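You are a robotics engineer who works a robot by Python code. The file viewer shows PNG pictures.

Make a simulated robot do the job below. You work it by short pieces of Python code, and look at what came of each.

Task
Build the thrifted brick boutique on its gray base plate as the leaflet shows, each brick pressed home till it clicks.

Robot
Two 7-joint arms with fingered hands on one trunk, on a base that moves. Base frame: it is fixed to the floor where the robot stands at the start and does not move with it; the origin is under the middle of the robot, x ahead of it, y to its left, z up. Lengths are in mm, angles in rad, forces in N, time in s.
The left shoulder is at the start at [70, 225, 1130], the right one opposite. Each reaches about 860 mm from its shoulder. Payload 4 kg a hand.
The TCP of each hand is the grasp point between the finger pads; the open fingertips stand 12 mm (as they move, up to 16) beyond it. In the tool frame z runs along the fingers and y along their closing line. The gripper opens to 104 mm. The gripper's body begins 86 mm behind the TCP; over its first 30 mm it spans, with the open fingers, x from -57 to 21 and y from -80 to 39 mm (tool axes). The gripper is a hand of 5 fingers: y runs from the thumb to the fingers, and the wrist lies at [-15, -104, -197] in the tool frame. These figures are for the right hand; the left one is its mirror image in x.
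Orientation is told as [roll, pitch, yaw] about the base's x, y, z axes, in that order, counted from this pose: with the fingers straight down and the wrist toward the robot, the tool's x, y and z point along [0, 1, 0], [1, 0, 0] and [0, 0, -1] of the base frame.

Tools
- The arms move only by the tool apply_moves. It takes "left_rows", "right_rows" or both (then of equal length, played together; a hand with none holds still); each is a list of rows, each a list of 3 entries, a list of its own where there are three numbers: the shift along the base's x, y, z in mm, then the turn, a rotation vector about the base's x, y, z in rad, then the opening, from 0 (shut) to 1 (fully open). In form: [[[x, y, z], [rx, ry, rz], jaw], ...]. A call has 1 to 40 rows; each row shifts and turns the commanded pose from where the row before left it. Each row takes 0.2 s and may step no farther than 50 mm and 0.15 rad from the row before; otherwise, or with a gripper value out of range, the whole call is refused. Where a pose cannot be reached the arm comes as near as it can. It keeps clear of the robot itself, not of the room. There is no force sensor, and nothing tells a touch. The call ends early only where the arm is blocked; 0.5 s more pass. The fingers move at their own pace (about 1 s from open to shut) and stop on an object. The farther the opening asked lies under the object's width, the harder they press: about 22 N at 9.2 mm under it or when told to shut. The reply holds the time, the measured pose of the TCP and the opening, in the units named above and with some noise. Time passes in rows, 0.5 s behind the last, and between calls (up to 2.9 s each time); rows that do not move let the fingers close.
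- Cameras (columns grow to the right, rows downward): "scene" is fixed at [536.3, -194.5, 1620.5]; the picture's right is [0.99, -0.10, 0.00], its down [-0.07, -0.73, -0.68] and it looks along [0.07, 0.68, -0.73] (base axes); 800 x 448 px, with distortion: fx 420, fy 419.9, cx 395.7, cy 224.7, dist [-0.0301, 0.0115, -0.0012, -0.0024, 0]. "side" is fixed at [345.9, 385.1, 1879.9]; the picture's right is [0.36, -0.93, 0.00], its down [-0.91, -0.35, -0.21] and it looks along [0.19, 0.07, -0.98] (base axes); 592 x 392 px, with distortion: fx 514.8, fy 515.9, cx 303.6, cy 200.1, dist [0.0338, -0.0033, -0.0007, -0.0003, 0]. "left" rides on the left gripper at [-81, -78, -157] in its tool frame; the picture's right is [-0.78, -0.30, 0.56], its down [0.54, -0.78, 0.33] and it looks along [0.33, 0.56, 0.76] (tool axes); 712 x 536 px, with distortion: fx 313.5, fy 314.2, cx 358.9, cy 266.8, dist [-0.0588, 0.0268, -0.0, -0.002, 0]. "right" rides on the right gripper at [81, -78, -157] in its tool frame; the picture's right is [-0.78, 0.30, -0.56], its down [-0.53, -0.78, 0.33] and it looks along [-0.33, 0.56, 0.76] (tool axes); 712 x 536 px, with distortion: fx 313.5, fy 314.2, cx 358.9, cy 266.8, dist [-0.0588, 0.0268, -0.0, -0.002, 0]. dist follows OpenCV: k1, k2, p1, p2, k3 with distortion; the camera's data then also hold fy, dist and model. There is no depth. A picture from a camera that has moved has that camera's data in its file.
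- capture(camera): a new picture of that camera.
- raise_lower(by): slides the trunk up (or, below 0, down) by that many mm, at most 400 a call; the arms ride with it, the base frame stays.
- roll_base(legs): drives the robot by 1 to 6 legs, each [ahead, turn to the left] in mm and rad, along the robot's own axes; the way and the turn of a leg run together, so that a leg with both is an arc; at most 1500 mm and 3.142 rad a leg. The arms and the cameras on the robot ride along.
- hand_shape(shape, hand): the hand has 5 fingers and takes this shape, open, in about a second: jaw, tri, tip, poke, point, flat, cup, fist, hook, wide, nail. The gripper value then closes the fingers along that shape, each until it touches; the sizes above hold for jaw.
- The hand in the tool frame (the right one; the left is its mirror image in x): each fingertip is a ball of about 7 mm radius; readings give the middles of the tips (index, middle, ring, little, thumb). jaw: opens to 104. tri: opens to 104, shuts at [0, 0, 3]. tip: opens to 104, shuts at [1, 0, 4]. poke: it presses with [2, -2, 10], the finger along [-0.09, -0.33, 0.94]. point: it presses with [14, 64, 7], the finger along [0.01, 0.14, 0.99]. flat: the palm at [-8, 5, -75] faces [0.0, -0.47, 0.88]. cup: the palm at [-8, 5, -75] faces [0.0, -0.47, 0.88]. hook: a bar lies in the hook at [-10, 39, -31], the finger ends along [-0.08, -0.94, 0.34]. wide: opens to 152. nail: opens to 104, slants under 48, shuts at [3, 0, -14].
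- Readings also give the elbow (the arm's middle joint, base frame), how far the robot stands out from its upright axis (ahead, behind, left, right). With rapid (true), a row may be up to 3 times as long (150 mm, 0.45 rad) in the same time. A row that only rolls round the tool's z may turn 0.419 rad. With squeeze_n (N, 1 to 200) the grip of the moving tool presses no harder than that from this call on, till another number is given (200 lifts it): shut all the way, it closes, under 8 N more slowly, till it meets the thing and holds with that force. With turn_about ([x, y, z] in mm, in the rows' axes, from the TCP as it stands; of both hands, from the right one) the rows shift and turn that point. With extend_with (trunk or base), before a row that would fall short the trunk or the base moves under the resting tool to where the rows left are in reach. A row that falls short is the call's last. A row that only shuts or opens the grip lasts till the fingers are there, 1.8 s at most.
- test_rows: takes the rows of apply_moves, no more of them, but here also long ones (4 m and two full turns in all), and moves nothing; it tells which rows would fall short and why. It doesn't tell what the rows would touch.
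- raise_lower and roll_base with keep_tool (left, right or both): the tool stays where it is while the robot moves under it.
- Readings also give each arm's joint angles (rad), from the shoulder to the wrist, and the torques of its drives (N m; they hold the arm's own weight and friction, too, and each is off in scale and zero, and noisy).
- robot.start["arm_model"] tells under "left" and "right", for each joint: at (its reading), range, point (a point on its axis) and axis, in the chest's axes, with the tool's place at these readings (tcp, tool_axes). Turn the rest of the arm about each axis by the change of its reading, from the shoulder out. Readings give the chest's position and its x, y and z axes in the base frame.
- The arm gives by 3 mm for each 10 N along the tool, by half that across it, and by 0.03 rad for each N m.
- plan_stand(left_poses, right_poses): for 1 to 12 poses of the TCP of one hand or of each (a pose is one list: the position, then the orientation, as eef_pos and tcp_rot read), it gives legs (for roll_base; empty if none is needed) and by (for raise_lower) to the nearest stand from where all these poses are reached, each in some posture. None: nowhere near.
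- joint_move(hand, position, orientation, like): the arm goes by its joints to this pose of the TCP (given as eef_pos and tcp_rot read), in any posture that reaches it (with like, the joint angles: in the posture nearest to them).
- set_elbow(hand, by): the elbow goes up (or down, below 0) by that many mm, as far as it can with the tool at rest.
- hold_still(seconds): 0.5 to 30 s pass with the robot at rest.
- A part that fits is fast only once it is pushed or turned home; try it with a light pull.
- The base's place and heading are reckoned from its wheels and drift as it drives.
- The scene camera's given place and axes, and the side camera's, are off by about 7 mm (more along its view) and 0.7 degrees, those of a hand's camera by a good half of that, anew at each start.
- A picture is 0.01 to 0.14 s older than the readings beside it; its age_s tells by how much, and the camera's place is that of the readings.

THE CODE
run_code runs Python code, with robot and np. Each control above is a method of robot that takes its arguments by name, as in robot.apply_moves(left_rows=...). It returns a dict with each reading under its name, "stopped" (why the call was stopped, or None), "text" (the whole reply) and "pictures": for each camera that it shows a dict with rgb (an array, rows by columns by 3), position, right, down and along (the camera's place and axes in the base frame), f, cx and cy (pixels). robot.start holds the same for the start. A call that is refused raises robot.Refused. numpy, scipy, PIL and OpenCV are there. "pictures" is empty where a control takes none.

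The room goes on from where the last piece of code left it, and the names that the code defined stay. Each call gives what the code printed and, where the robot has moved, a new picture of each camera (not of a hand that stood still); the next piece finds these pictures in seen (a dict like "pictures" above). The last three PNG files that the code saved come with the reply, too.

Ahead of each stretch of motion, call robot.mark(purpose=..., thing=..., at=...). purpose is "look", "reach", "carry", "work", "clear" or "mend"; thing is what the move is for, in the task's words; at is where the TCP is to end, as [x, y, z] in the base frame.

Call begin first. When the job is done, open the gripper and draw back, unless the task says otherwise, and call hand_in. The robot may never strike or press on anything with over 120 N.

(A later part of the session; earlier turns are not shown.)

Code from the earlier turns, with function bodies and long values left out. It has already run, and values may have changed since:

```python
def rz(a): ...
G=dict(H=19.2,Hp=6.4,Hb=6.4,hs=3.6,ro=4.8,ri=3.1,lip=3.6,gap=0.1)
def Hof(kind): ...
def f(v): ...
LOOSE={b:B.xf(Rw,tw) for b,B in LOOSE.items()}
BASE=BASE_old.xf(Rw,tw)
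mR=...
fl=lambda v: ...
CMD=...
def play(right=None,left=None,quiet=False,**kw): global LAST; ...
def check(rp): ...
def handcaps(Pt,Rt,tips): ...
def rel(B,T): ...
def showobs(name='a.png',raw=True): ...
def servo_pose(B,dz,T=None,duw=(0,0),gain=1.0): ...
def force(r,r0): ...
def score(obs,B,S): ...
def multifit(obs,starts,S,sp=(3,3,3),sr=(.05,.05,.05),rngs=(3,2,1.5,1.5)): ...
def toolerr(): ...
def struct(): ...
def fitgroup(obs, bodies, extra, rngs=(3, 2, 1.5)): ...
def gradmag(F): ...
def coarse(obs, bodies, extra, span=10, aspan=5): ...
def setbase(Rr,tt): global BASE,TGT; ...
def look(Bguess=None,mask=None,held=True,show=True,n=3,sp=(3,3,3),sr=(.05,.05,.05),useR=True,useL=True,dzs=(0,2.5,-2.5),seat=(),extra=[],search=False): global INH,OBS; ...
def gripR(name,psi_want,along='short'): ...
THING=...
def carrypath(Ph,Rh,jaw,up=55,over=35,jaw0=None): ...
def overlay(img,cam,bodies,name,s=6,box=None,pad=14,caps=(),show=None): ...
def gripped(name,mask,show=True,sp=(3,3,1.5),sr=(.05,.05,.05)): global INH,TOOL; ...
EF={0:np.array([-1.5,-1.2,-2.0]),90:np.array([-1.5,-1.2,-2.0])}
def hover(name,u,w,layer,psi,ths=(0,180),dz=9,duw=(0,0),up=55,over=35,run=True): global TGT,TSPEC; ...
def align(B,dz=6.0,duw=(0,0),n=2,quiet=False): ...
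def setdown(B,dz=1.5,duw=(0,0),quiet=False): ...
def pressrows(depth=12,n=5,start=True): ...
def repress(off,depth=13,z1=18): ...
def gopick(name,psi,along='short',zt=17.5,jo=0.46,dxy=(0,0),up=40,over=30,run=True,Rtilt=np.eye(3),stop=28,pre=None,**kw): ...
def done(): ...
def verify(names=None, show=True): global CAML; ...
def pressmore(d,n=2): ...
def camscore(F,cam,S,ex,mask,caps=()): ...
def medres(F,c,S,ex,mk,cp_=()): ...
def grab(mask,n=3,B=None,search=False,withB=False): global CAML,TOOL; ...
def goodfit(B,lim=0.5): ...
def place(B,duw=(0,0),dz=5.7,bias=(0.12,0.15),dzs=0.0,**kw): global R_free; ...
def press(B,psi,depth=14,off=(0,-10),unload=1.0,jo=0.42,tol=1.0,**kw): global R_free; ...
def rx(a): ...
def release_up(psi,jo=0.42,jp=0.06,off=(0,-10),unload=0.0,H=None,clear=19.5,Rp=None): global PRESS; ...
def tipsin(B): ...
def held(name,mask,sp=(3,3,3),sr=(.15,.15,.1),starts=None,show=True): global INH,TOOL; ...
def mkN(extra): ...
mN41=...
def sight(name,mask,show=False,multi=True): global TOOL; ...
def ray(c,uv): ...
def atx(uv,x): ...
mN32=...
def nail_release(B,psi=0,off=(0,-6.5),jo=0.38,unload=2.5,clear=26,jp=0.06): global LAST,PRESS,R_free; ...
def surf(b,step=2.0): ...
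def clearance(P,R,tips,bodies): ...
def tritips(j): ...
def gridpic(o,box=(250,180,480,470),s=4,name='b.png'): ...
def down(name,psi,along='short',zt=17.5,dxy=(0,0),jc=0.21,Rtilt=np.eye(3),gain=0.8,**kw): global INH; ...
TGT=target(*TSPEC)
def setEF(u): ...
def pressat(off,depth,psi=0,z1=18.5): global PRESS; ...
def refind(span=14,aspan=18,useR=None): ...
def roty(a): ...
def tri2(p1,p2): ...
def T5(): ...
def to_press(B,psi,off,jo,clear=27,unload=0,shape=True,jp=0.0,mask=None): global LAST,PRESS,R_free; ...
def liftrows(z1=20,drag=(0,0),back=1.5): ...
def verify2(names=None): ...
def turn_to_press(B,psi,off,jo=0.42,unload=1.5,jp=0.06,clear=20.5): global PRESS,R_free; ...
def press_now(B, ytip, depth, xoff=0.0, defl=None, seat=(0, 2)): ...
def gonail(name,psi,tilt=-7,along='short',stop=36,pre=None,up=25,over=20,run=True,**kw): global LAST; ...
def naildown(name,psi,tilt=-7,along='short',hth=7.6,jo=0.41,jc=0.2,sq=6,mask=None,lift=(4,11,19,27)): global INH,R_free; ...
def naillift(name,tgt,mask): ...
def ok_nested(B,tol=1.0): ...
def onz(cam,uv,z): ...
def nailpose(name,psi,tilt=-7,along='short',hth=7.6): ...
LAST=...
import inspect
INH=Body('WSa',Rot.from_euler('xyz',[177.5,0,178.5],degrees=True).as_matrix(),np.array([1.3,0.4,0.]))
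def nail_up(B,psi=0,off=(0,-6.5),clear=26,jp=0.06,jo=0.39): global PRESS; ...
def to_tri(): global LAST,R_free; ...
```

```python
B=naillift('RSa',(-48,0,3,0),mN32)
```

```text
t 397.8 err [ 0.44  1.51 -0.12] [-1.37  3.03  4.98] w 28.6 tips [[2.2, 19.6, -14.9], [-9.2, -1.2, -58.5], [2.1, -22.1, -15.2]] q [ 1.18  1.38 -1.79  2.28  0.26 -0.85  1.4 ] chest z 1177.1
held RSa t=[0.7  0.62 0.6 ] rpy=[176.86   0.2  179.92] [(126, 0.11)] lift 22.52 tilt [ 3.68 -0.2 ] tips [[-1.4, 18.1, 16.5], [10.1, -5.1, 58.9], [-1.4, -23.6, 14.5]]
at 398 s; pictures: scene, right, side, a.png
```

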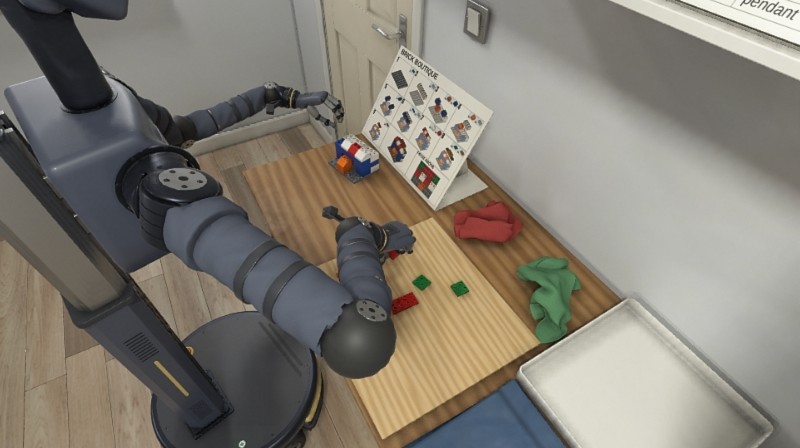

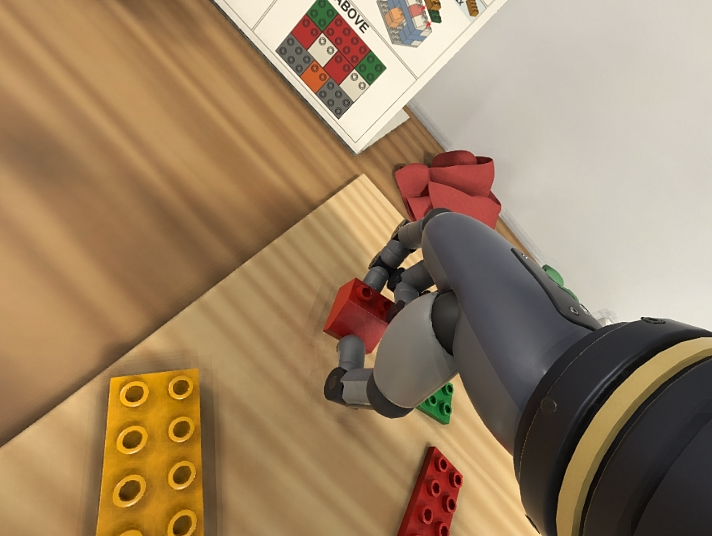

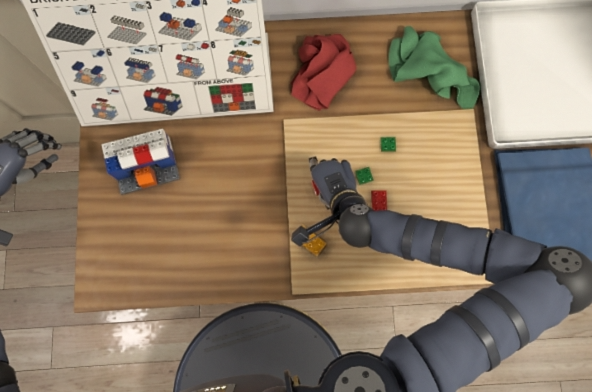

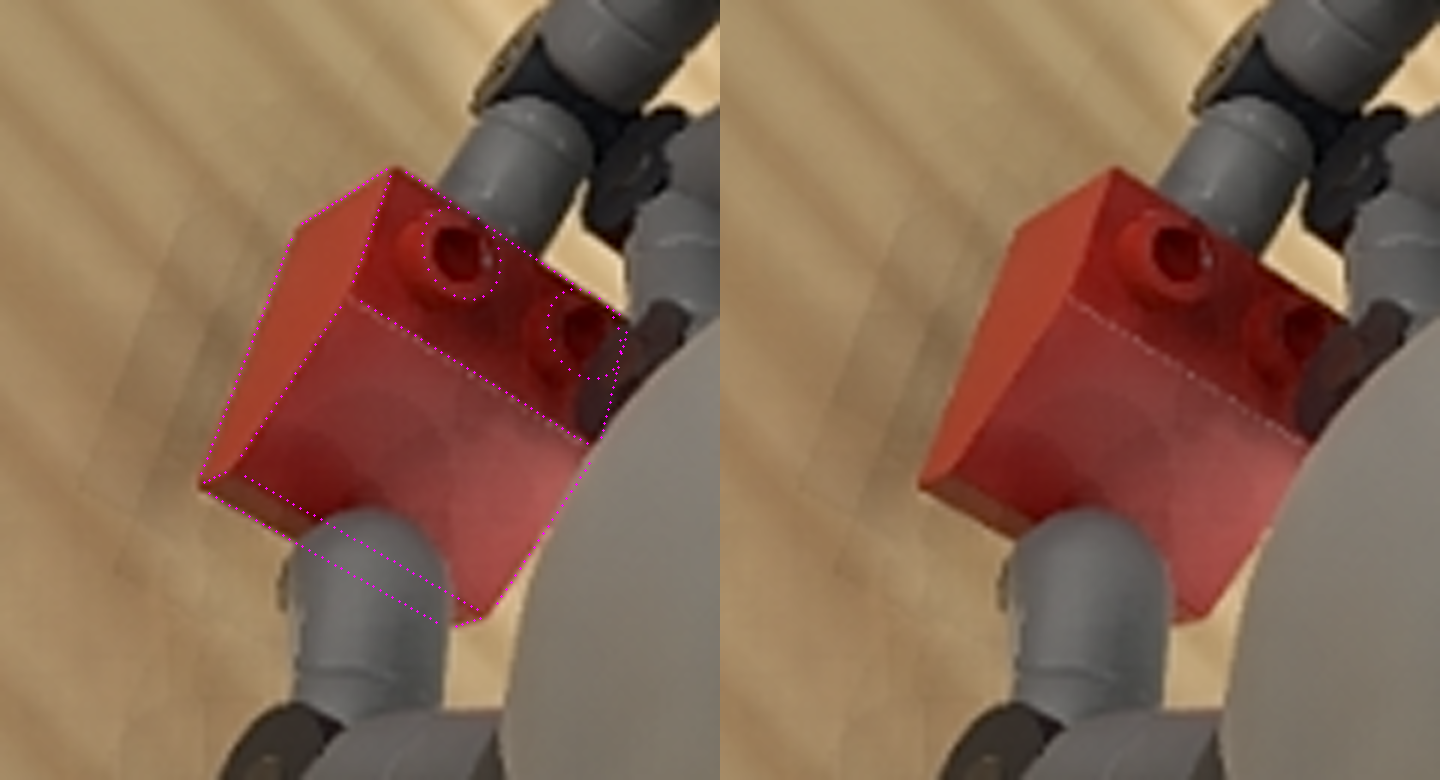

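```python
MASK=mN32
INH.t=INH.t+np.array([0.9,-0.6,-1.2]); EF[0]=np.array([0.6,1.4,-1.8])
def showpath(rp):
    for P,R,j in rp:
        b=INH.xf(R,P); print(np.round(BASE.R.T@(b.t-BASE.t),1),round(b.t[2],1))
rp=hover('RSa',-48,0,3,0,ths=(0,),dz=9,duw=(-5,0),up=60,over=45,run=False)
showpath(rp)
```

```text
('RSa', -48, 0, 3, 0) rot from nominal 3.2 rows 16
[ 348.6 -154.2   57.5] 855.2
[ 335.2 -149.    92.6] 890.3
[ 307.9 -138.7  119.1] 916.8
[ 270.2 -124.4  120.1] 917.8
[ 232.1 -109.9  120.1] 917.8
[194.  -95.5 120.1] 917.8
[156.  -81.  120.1] 917.8
[117.9 -66.5 120.1] 917.8
[ 79.8 -52.1 120.1] 917.8
[ 41.7 -37.6 120.1] 917.8
[  3.7 -23.1 120.1] 917.8
[-33.5  -9.  113.9] 911.6
[-53.1  -1.6 100.4] 898.1
[-53.6  -1.4  88.6] 886.3
[-53.6  -1.4  79.6] 877.3
[-53.6  -1.4  75.1] 872.8
at 398 s; pictures: scene, side
```

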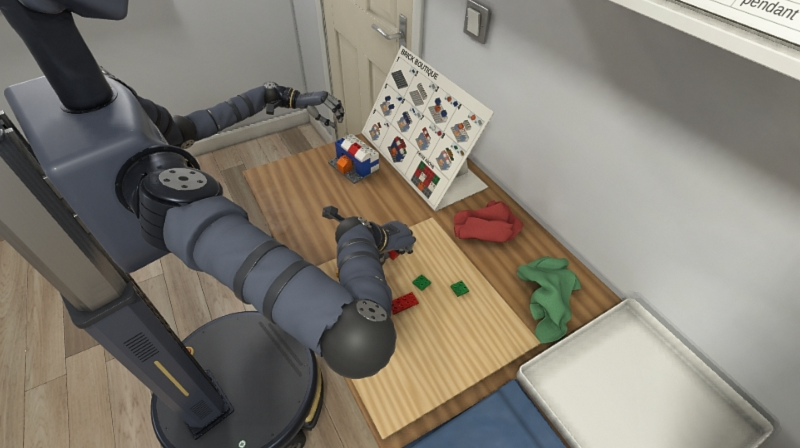

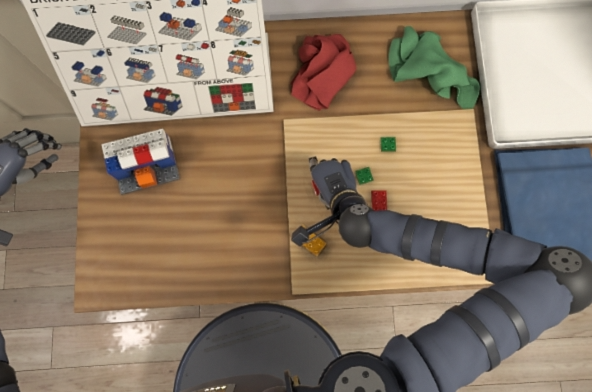

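```python
rp=hover('RSa',-48,0,3,0,ths=(0,),dz=9,duw=(-5,0),up=60,over=45)
R_free=LAST
B=look()
```

```text
('RSa', -48, 0, 3, 0) rot from nominal 3.2 rows 16
t 401.3 err [ 0.69  0.5  -0.59] [-2.6  -0.91  3.82] w 27.4 tips [[4.0, 20.3, -14.0], [-9.2, -1.2, -58.5], [0.4, -22.5, -15.2]] q [ 1.33 -0.   -1.62  1.35  0.65 -1.36  1.48] chest z 1176.7
plate moved [ 0.58 -0.08] -0.14 fitR (847, 0.33) fitL (1275, 0.37)
RSa off uwz [-4.7  -2.3   9.93] rot [0.7  0.12 3.49] fit [(118, 0.17), (181, 0.36)] | tool-cmd [ 0.79 -0.38 -1.39] [-0.1  -0.29  0.04] inh [ 0.91 -0.42 -1.14] [177.66  -0.36 176.64]
at 401 s; pictures: scene, right, side, a.png
```

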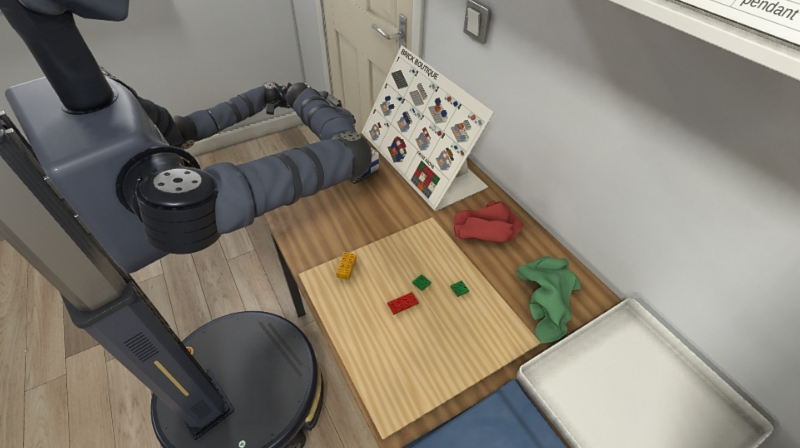

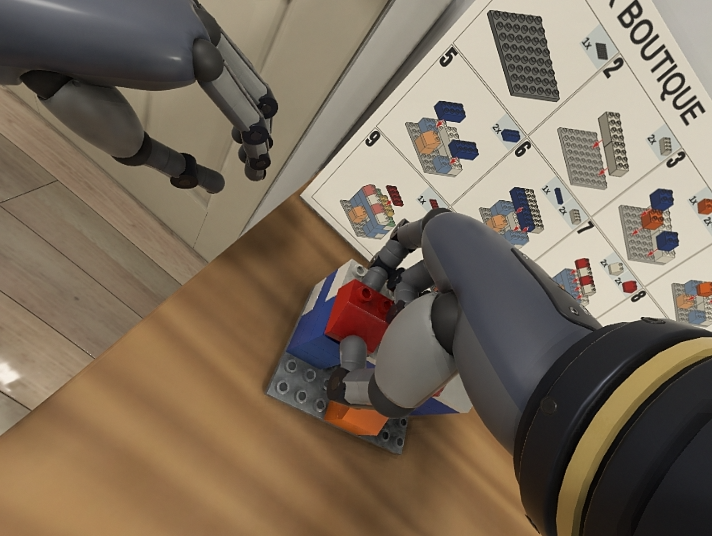

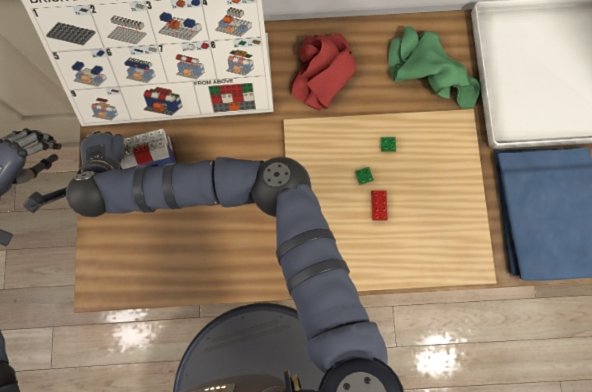

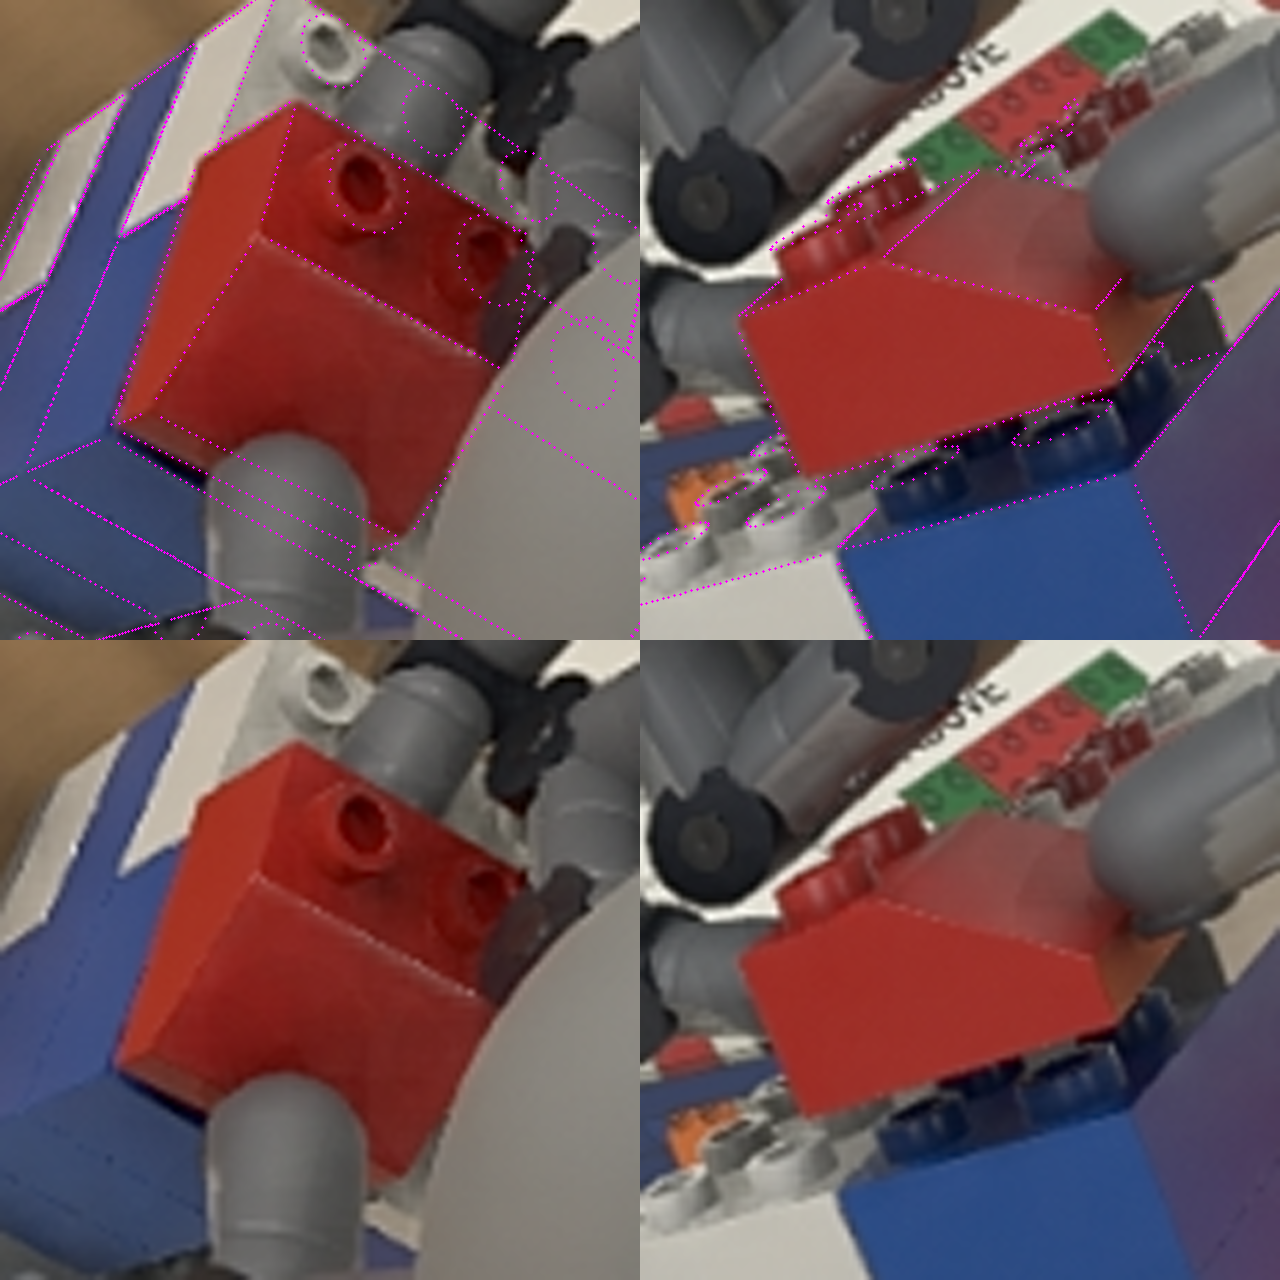

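```python
align(B,6.5,(-0.5,0.0),n=3)
B=look()
```

```text
t 402.4 err [ 0.55  0.61 -0.06] [-0.91  2.75  2.71] w 27.4 tips [[4.0, 20.3, -14.0], [-9.2, -1.2, -58.5], [0.4, -22.5, -15.2]] q [ 1.32 -0.02 -1.61  1.32  0.65 -1.4   1.51] chest z 1176.7
plate moved [-0.24  0.06] 0.02 fitR (845, 0.24) fitL (1255, 0.39)
RSa off uwz [-0.55 -0.13  6.11] rot [0.11 0.37 0.21] fit [(119, 0.19), (177, 0.27)] | tool-cmd [ 0.57 -0.59 -1.75] [-0.01 -0.01  0.27] inh [ 1.   -0.3  -1.11] [177.67  -0.45 176.64]
at 402 s; pictures: scene, right, side, a.png
```

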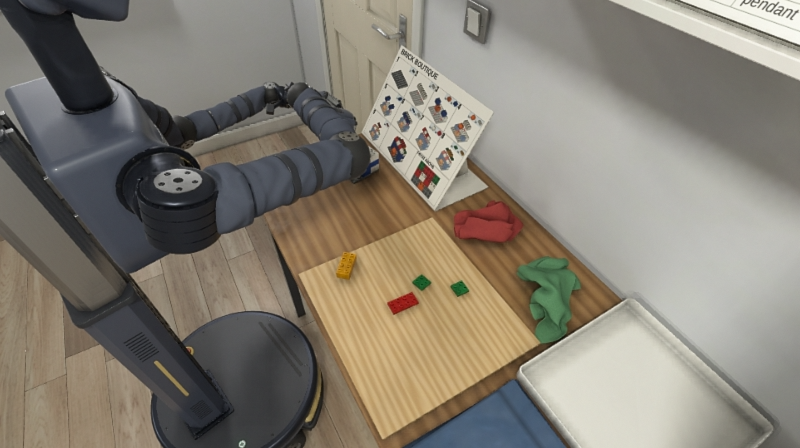

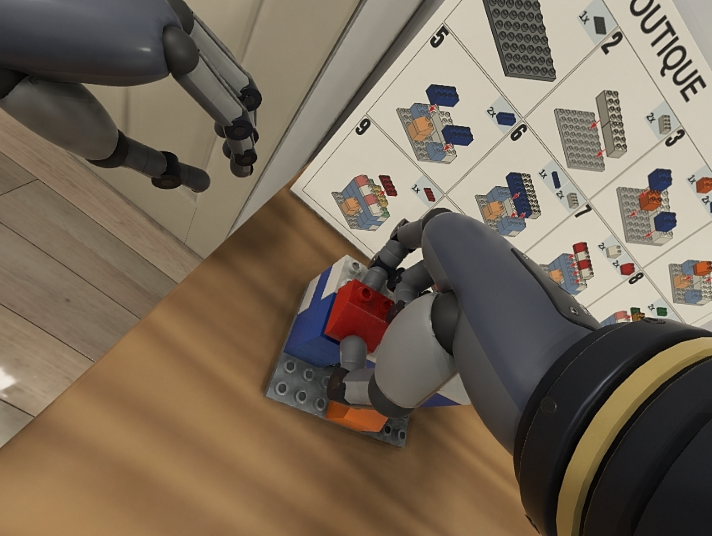

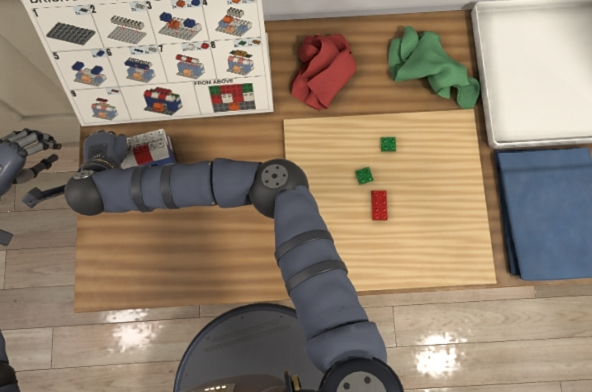

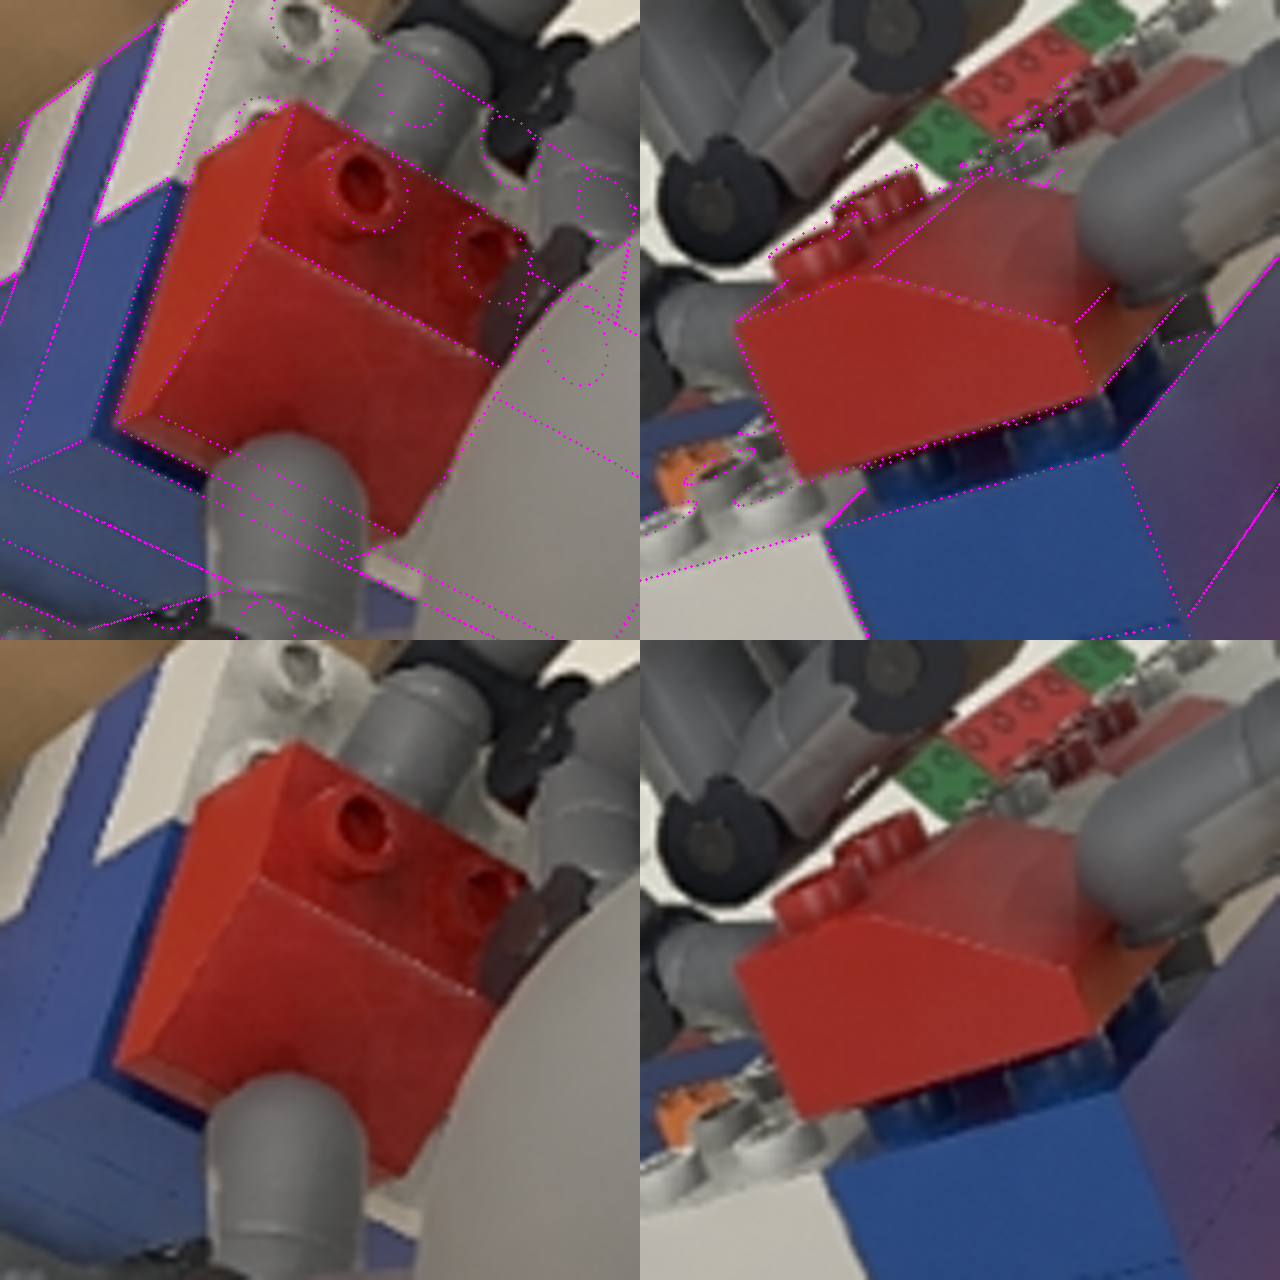

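```python
setdown(B,2.0,(0.15,0.1))
B=look(seat=(4,))
```

```text
t 403.3 err [-0.15  1.64  2.24] [-4.12  4.84  8.97] w 27.4 tips [[1.5, 21.0, -13.5], [-9.2, -1.2, -58.5], [0.4, -22.5, -15.2]] q [ 1.32 -0.02 -1.61  1.31  0.65 -1.39  1.5 ] chest z 1175.5
plate moved [-0.68  0.2 ] 0.03 fitR (853, 0.24) fitL (1213, 0.38)
RSa off uwz [-0.14  1.09  3.98] rot [-0.71  0.69 -0.59] fit [(122, 0.2), (180, 0.27)] | tool-cmd [-0.37  0.24 -0.02] [-0.18 -0.05  0.57] inh [ 1.05  0.05 -1.35] [177.11  -1.14 177.52]
at 403 s; pictures: scene, side, a.png
```

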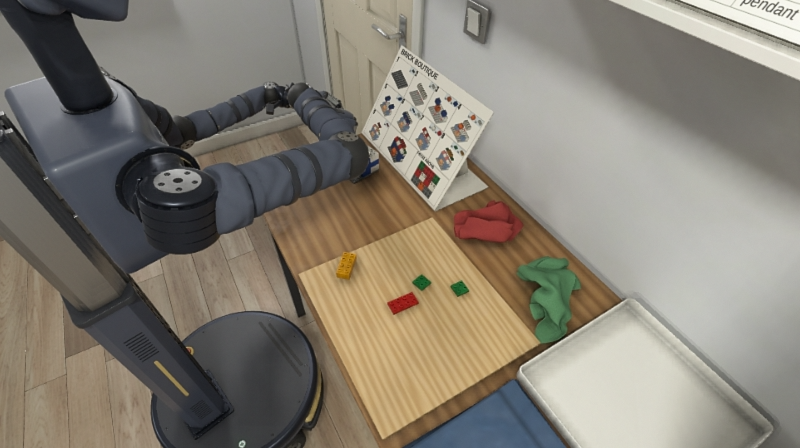

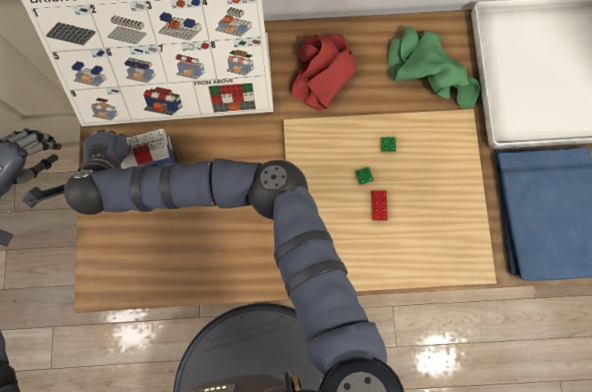

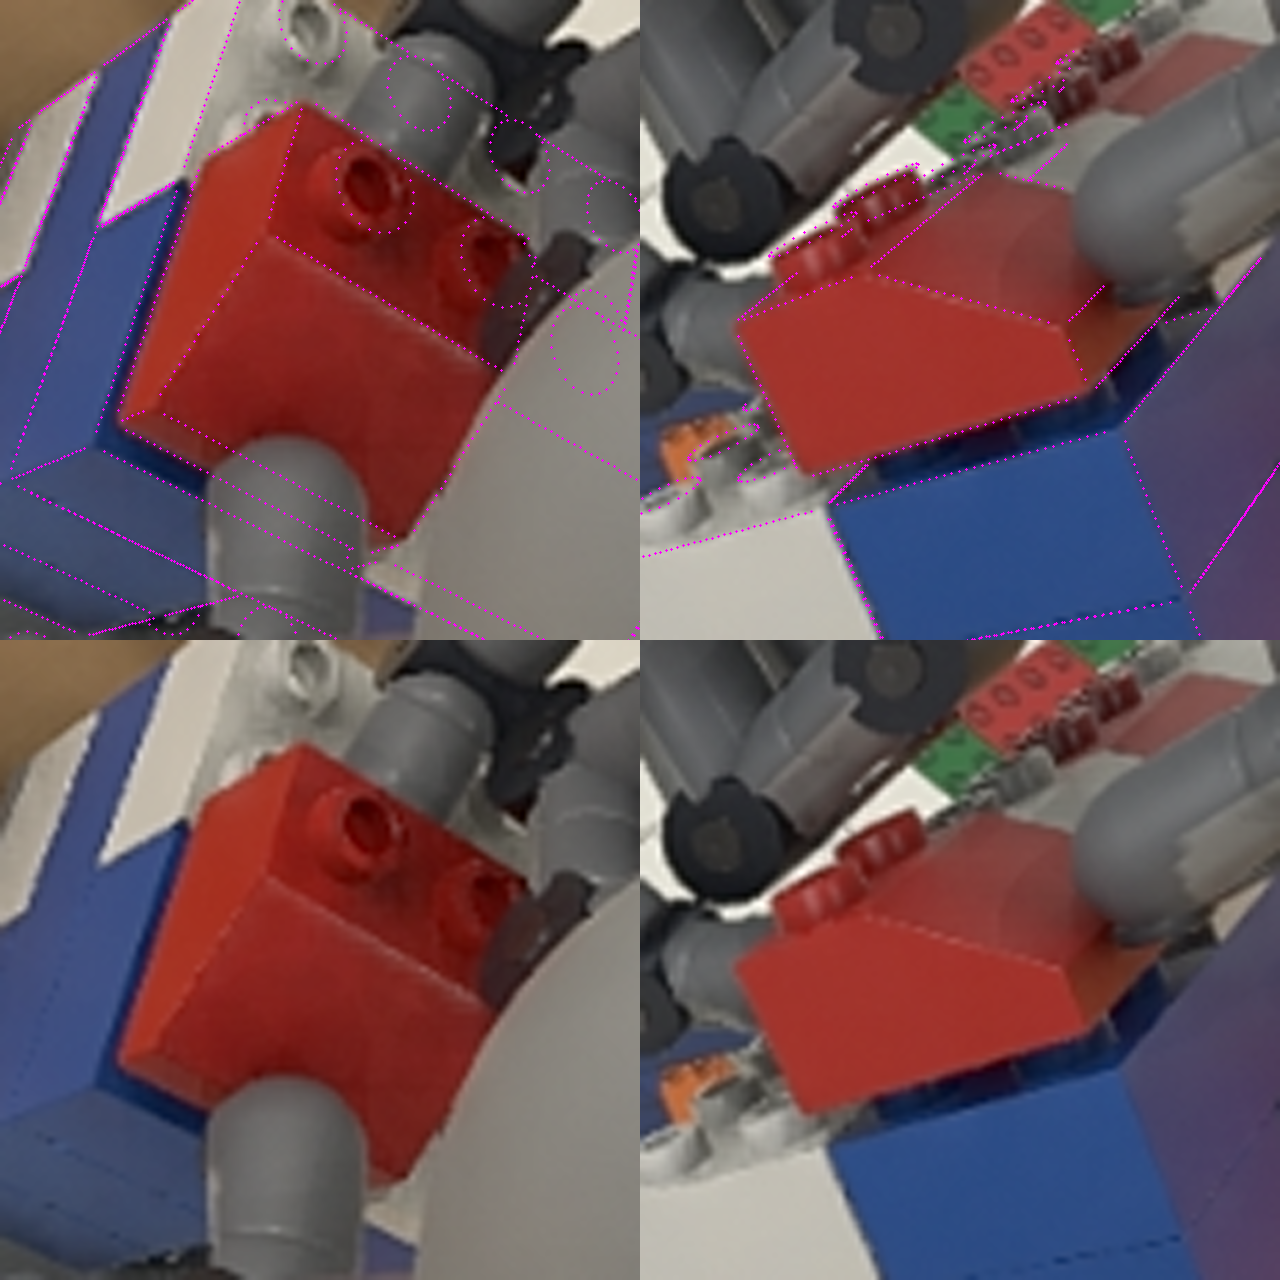

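```python
P,R,j=CMD['right']; d=BASE.R@np.array([0.1,-1.6,0])
play(right=[(P+d*.5,R,j),(P+d,R,j)])
B=look(seat=(3.4,))
```

```text
t 403.9 err [0.86 0.69 1.24] [-2.17  3.74  6.01] w 27.6 tips [[1.5, 21.0, -13.5], [-9.2, -1.2, -58.5], [1.3, -20.9, -15.1]] q [ 1.32 -0.02 -1.62  1.31  0.65 -1.39  1.51] chest z 1179.8
plate moved [ 0.01 -0.59] 0.03 fitR (847, 0.24) fitL (1228, 0.39)
RSa off uwz [-0.01  0.79  3.98] rot [-0.82  0.66 -1.22] fit [(119, 0.21), (185, 0.3)] | tool-cmd [-0.25  0.73 -0.4 ] [-0.08 -0.11  0.58] inh [ 1.13  0.26 -1.72] [176.9   -1.15 178.14]
at 404 s; pictures: scene, side, a.png
```

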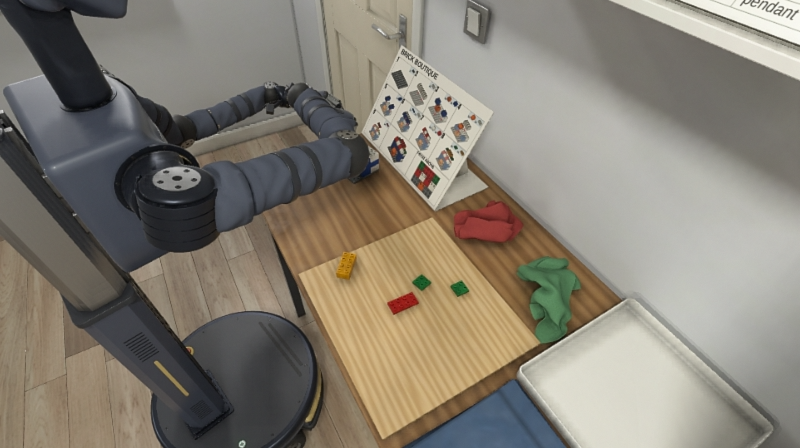

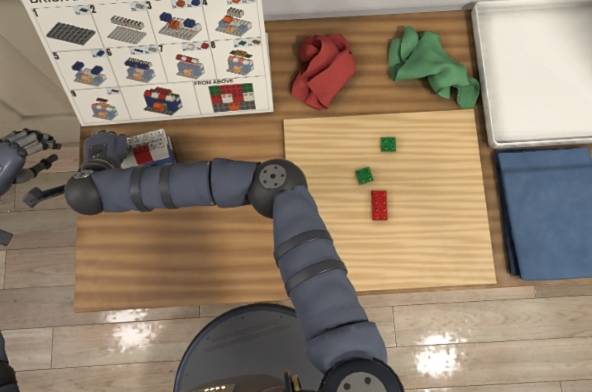

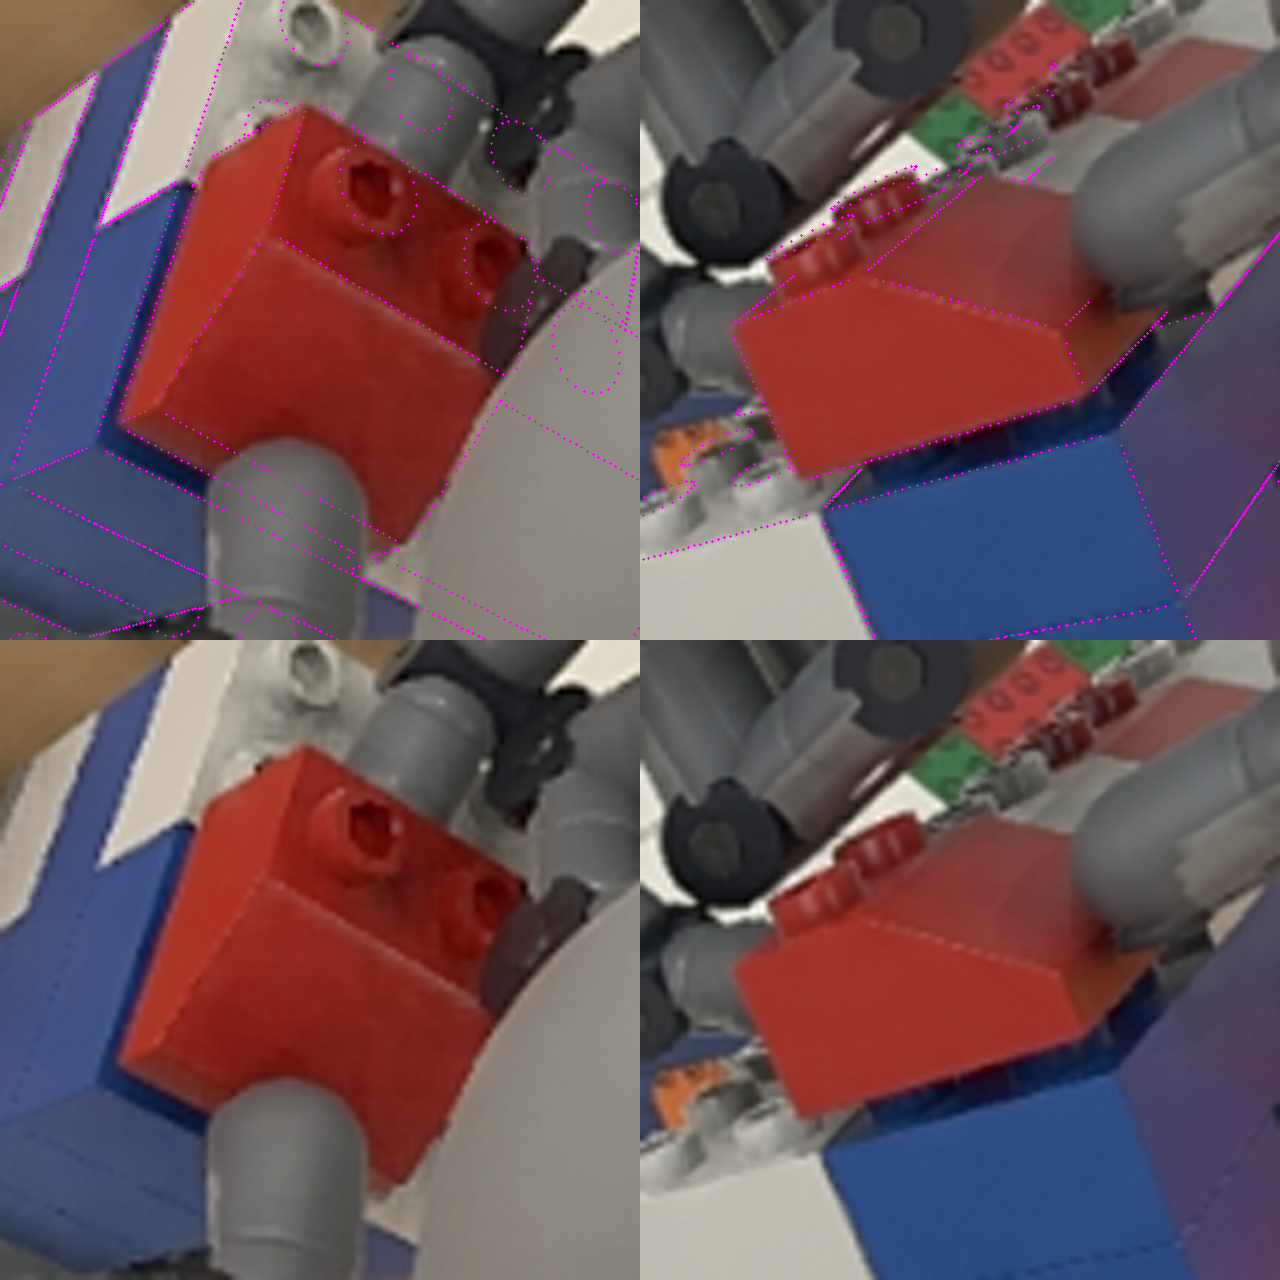

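```python
P,R,j=CMD['right']; d=BASE.R@np.array([-0.1,-0.6,0]); R2=rz(0.9)@R
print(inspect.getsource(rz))
play(right=[(P+d*.4+[0,0,1.6],R2,j),(P+d+[0,0,1.4],R2,j),(P+d+[0,0,0.3],R2,j)])
B=look(seat=(3.4,))
```

```text
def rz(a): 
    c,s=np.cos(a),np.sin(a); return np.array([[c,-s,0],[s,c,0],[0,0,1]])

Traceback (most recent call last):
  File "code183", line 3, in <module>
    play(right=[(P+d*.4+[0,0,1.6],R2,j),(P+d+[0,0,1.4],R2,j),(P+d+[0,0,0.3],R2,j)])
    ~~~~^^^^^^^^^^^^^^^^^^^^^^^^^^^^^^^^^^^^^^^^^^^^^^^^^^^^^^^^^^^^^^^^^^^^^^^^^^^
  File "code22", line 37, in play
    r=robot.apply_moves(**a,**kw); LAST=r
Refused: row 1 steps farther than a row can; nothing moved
at 404 s; pictures: scene, side
```

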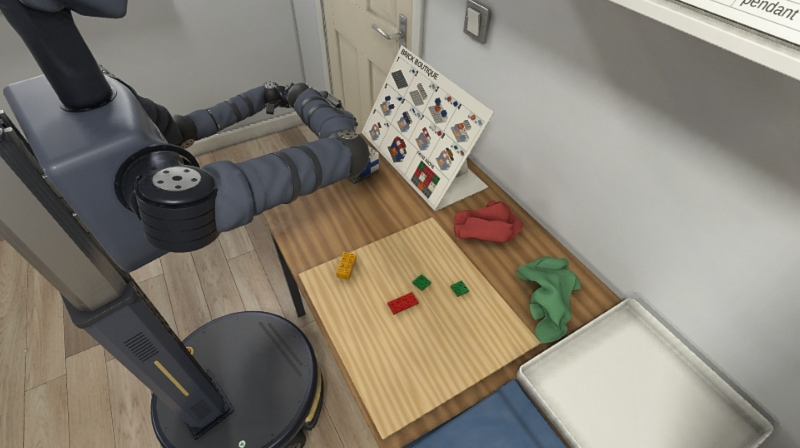

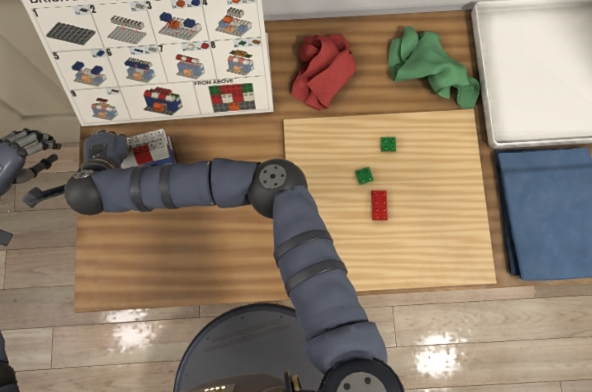

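```python
print(CMD['right'][0]-P, np.abs(CMD['right'][1]-R).max())
```

```text
[0. 0. 0.] 0.0
at 404 s; pictures: none, as the robot has not moved
```

```python
P,R,j=CMD['right']; d=BASE.R@np.array([-0.1,-0.6,0]); R2=rz(np.radians(0.9))@R
play(right=[(P+d*.4+[0,0,1.6],R2,j),(P+d+[0,0,1.4],R2,j),(P+d+[0,0,0.3],R2,j)])
B=look(seat=(3.4,))
```

```text
t 404.7 err [ 0.29  0.58 -0.46] [-2.22  3.71  1.3 ] w 27.7 tips [[1.5, 21.0, -13.5], [-9.2, -1.2, -58.5], [1.3, -20.9, -15.1]] q [ 1.32 -0.02 -1.62  1.31  0.65 -1.38  1.5 ] chest z 1179.7
plate moved [ 0.71 -0.04] -0.14 fitR (822, 0.24) fitL (1198, 0.39)
RSa off uwz [-0.16 -0.1   3.33] rot [-0.57  1.49 -0.28] fit [(123, 0.18), (177, 0.24)] | tool-cmd [ 0.46  0.41 -0.97] [-0.15 -0.11  0.02] inh [ 1.18  0.36 -1.34] [177.22  -2.   177.71]
at 405 s; pictures: scene, side, a.png
```

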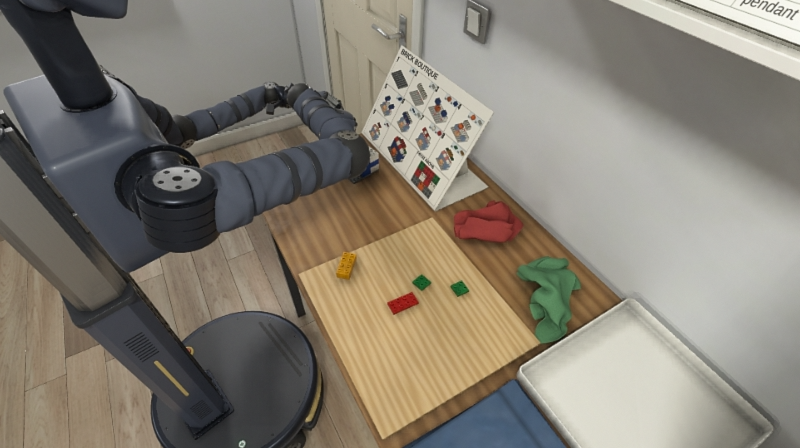

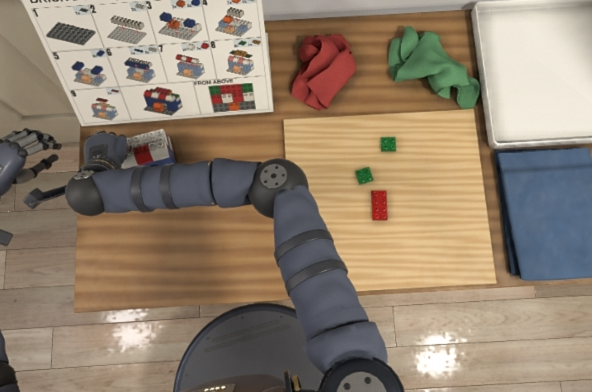

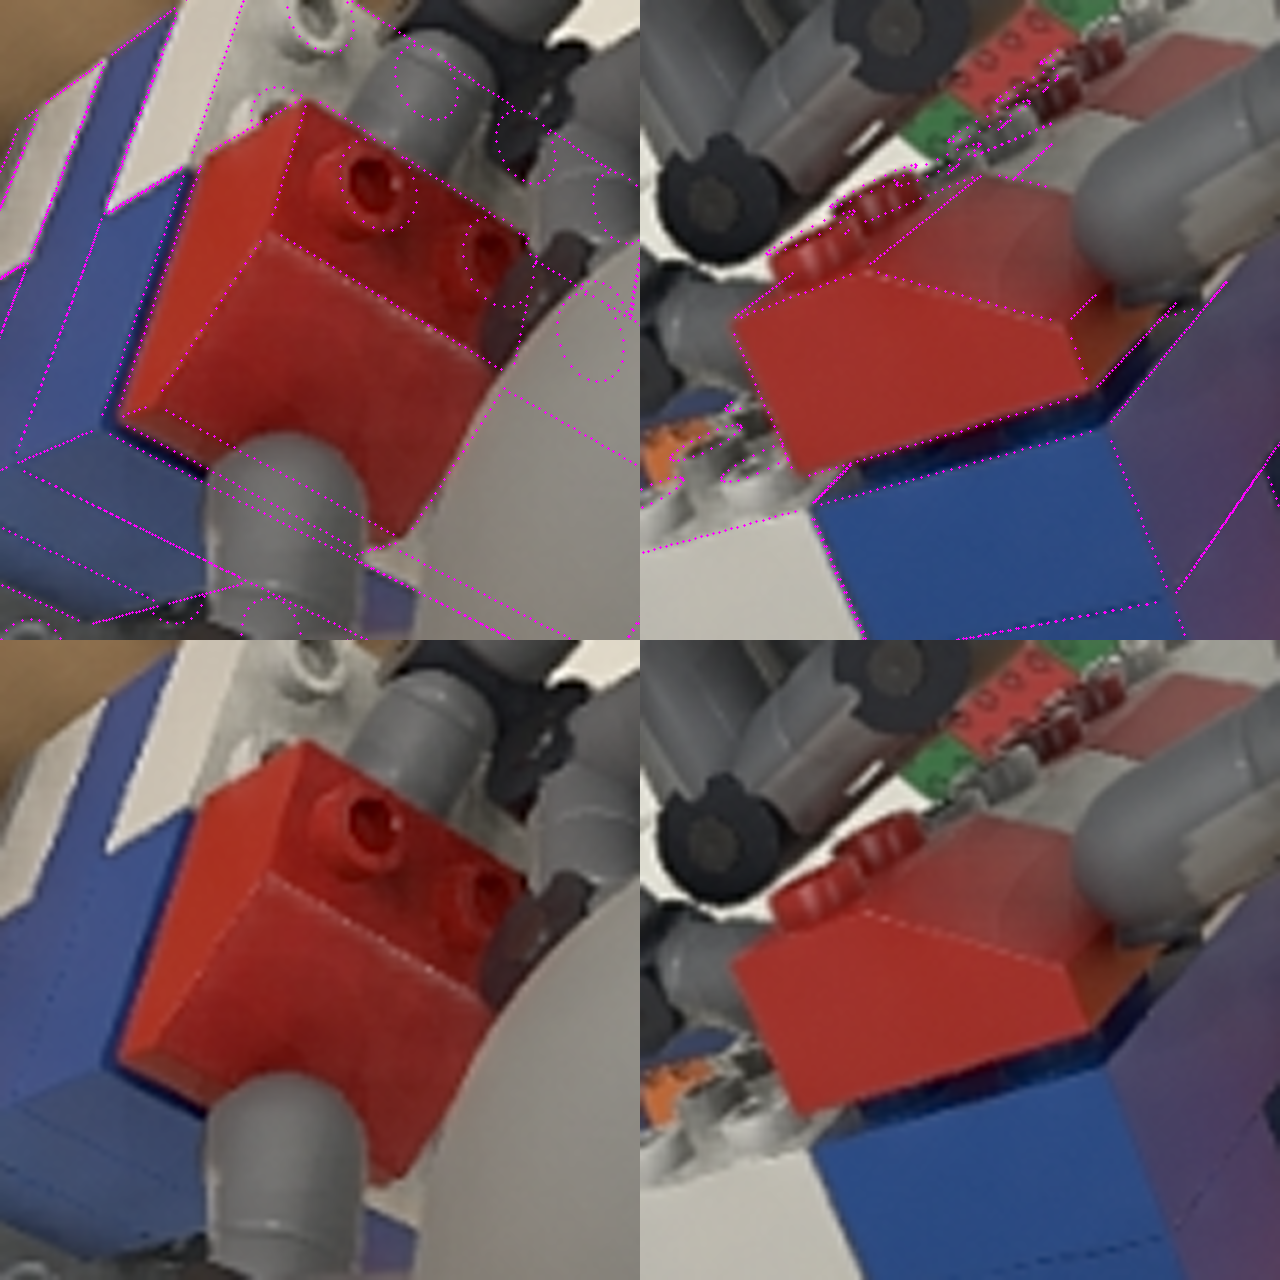

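```python
robot.mark(purpose='work',thing=THING[B.name],at=fl(TGT.t+[0,0,Hof(B.spec[2])+14]))
P,R,j=CMD['right']; Pa=P+[0,0,2.3]
play(right=[(P+[0,0,1.0],R,0.30),(Pa,R,0.37),(Pa+[0,0,0.5],R,0.39)])
B=look(Bguess=B,held=False,dzs=(0,),seat=(3.8,),mask=mN41,show=False)
print(tipsin(B)); d,a=rel(B,TGT)
if abs(d[0])<0.5 and abs(d[1])<0.5 and d[2]<3.8:
    nail_up(B); B=look(Bguess=B,held=False,dzs=(0,),seat=(3.8,),mask=mN41)
else: showobs()
```

```text
t 406.2 err [-0.81  0.58 -1.46] [-2.22  3.71  1.3 ] w 41.0 tips [[0.2, 27.1, -13.1], [-8.9, -3.8, -47.6], [0.7, -28.4, -14.9]] q [ 1.32 -0.02 -1.62  1.32  0.66 -1.39  1.5 ] chest z 1179.7
plate moved [ 0.04 -0.56] 0.27 fitR (848, 0.25) fitL (1244, 0.38)
RSa off uwz [-0.24 -0.19  3.27] rot [-0.4   1.08 -0.17] fit [(172, 0.29), (203, 0.3)] | tool-cmd [ 0.37  0.07 -2.23] [-0.11 -0.12  0.  ]
[[1.8, 26.6, 14.6], [8.5, -6.2, 47.9], [-1.3, -28.8, 13.8]]
t 407.6 err [ 0.58  0.65 -0.39] [ 2.8  -0.37  1.17] w 45.7 tips [[1.1, 30.2, -14.0], [-9.0, -3.8, -47.7], [1.0, -31.7, -15.3]] q [ 1.38  0.01 -1.54  1.39  0.74 -1.44  1.42] chest z 1179.6
plate moved [-0.08  0.1 ] 0.15 fitR (1101, 0.25) fitL (1459, 0.35)
RSa off uwz [0.06 0.08 3.29] rot [-0.19  0.6   0.54] fit [(216, 0.23), (218, 0.22)] | tool-cmd [ 0.42  0.81 -1.52] [0.31 0.24 0.29]
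at 408 s; pictures: scene, right, side, a.png
```

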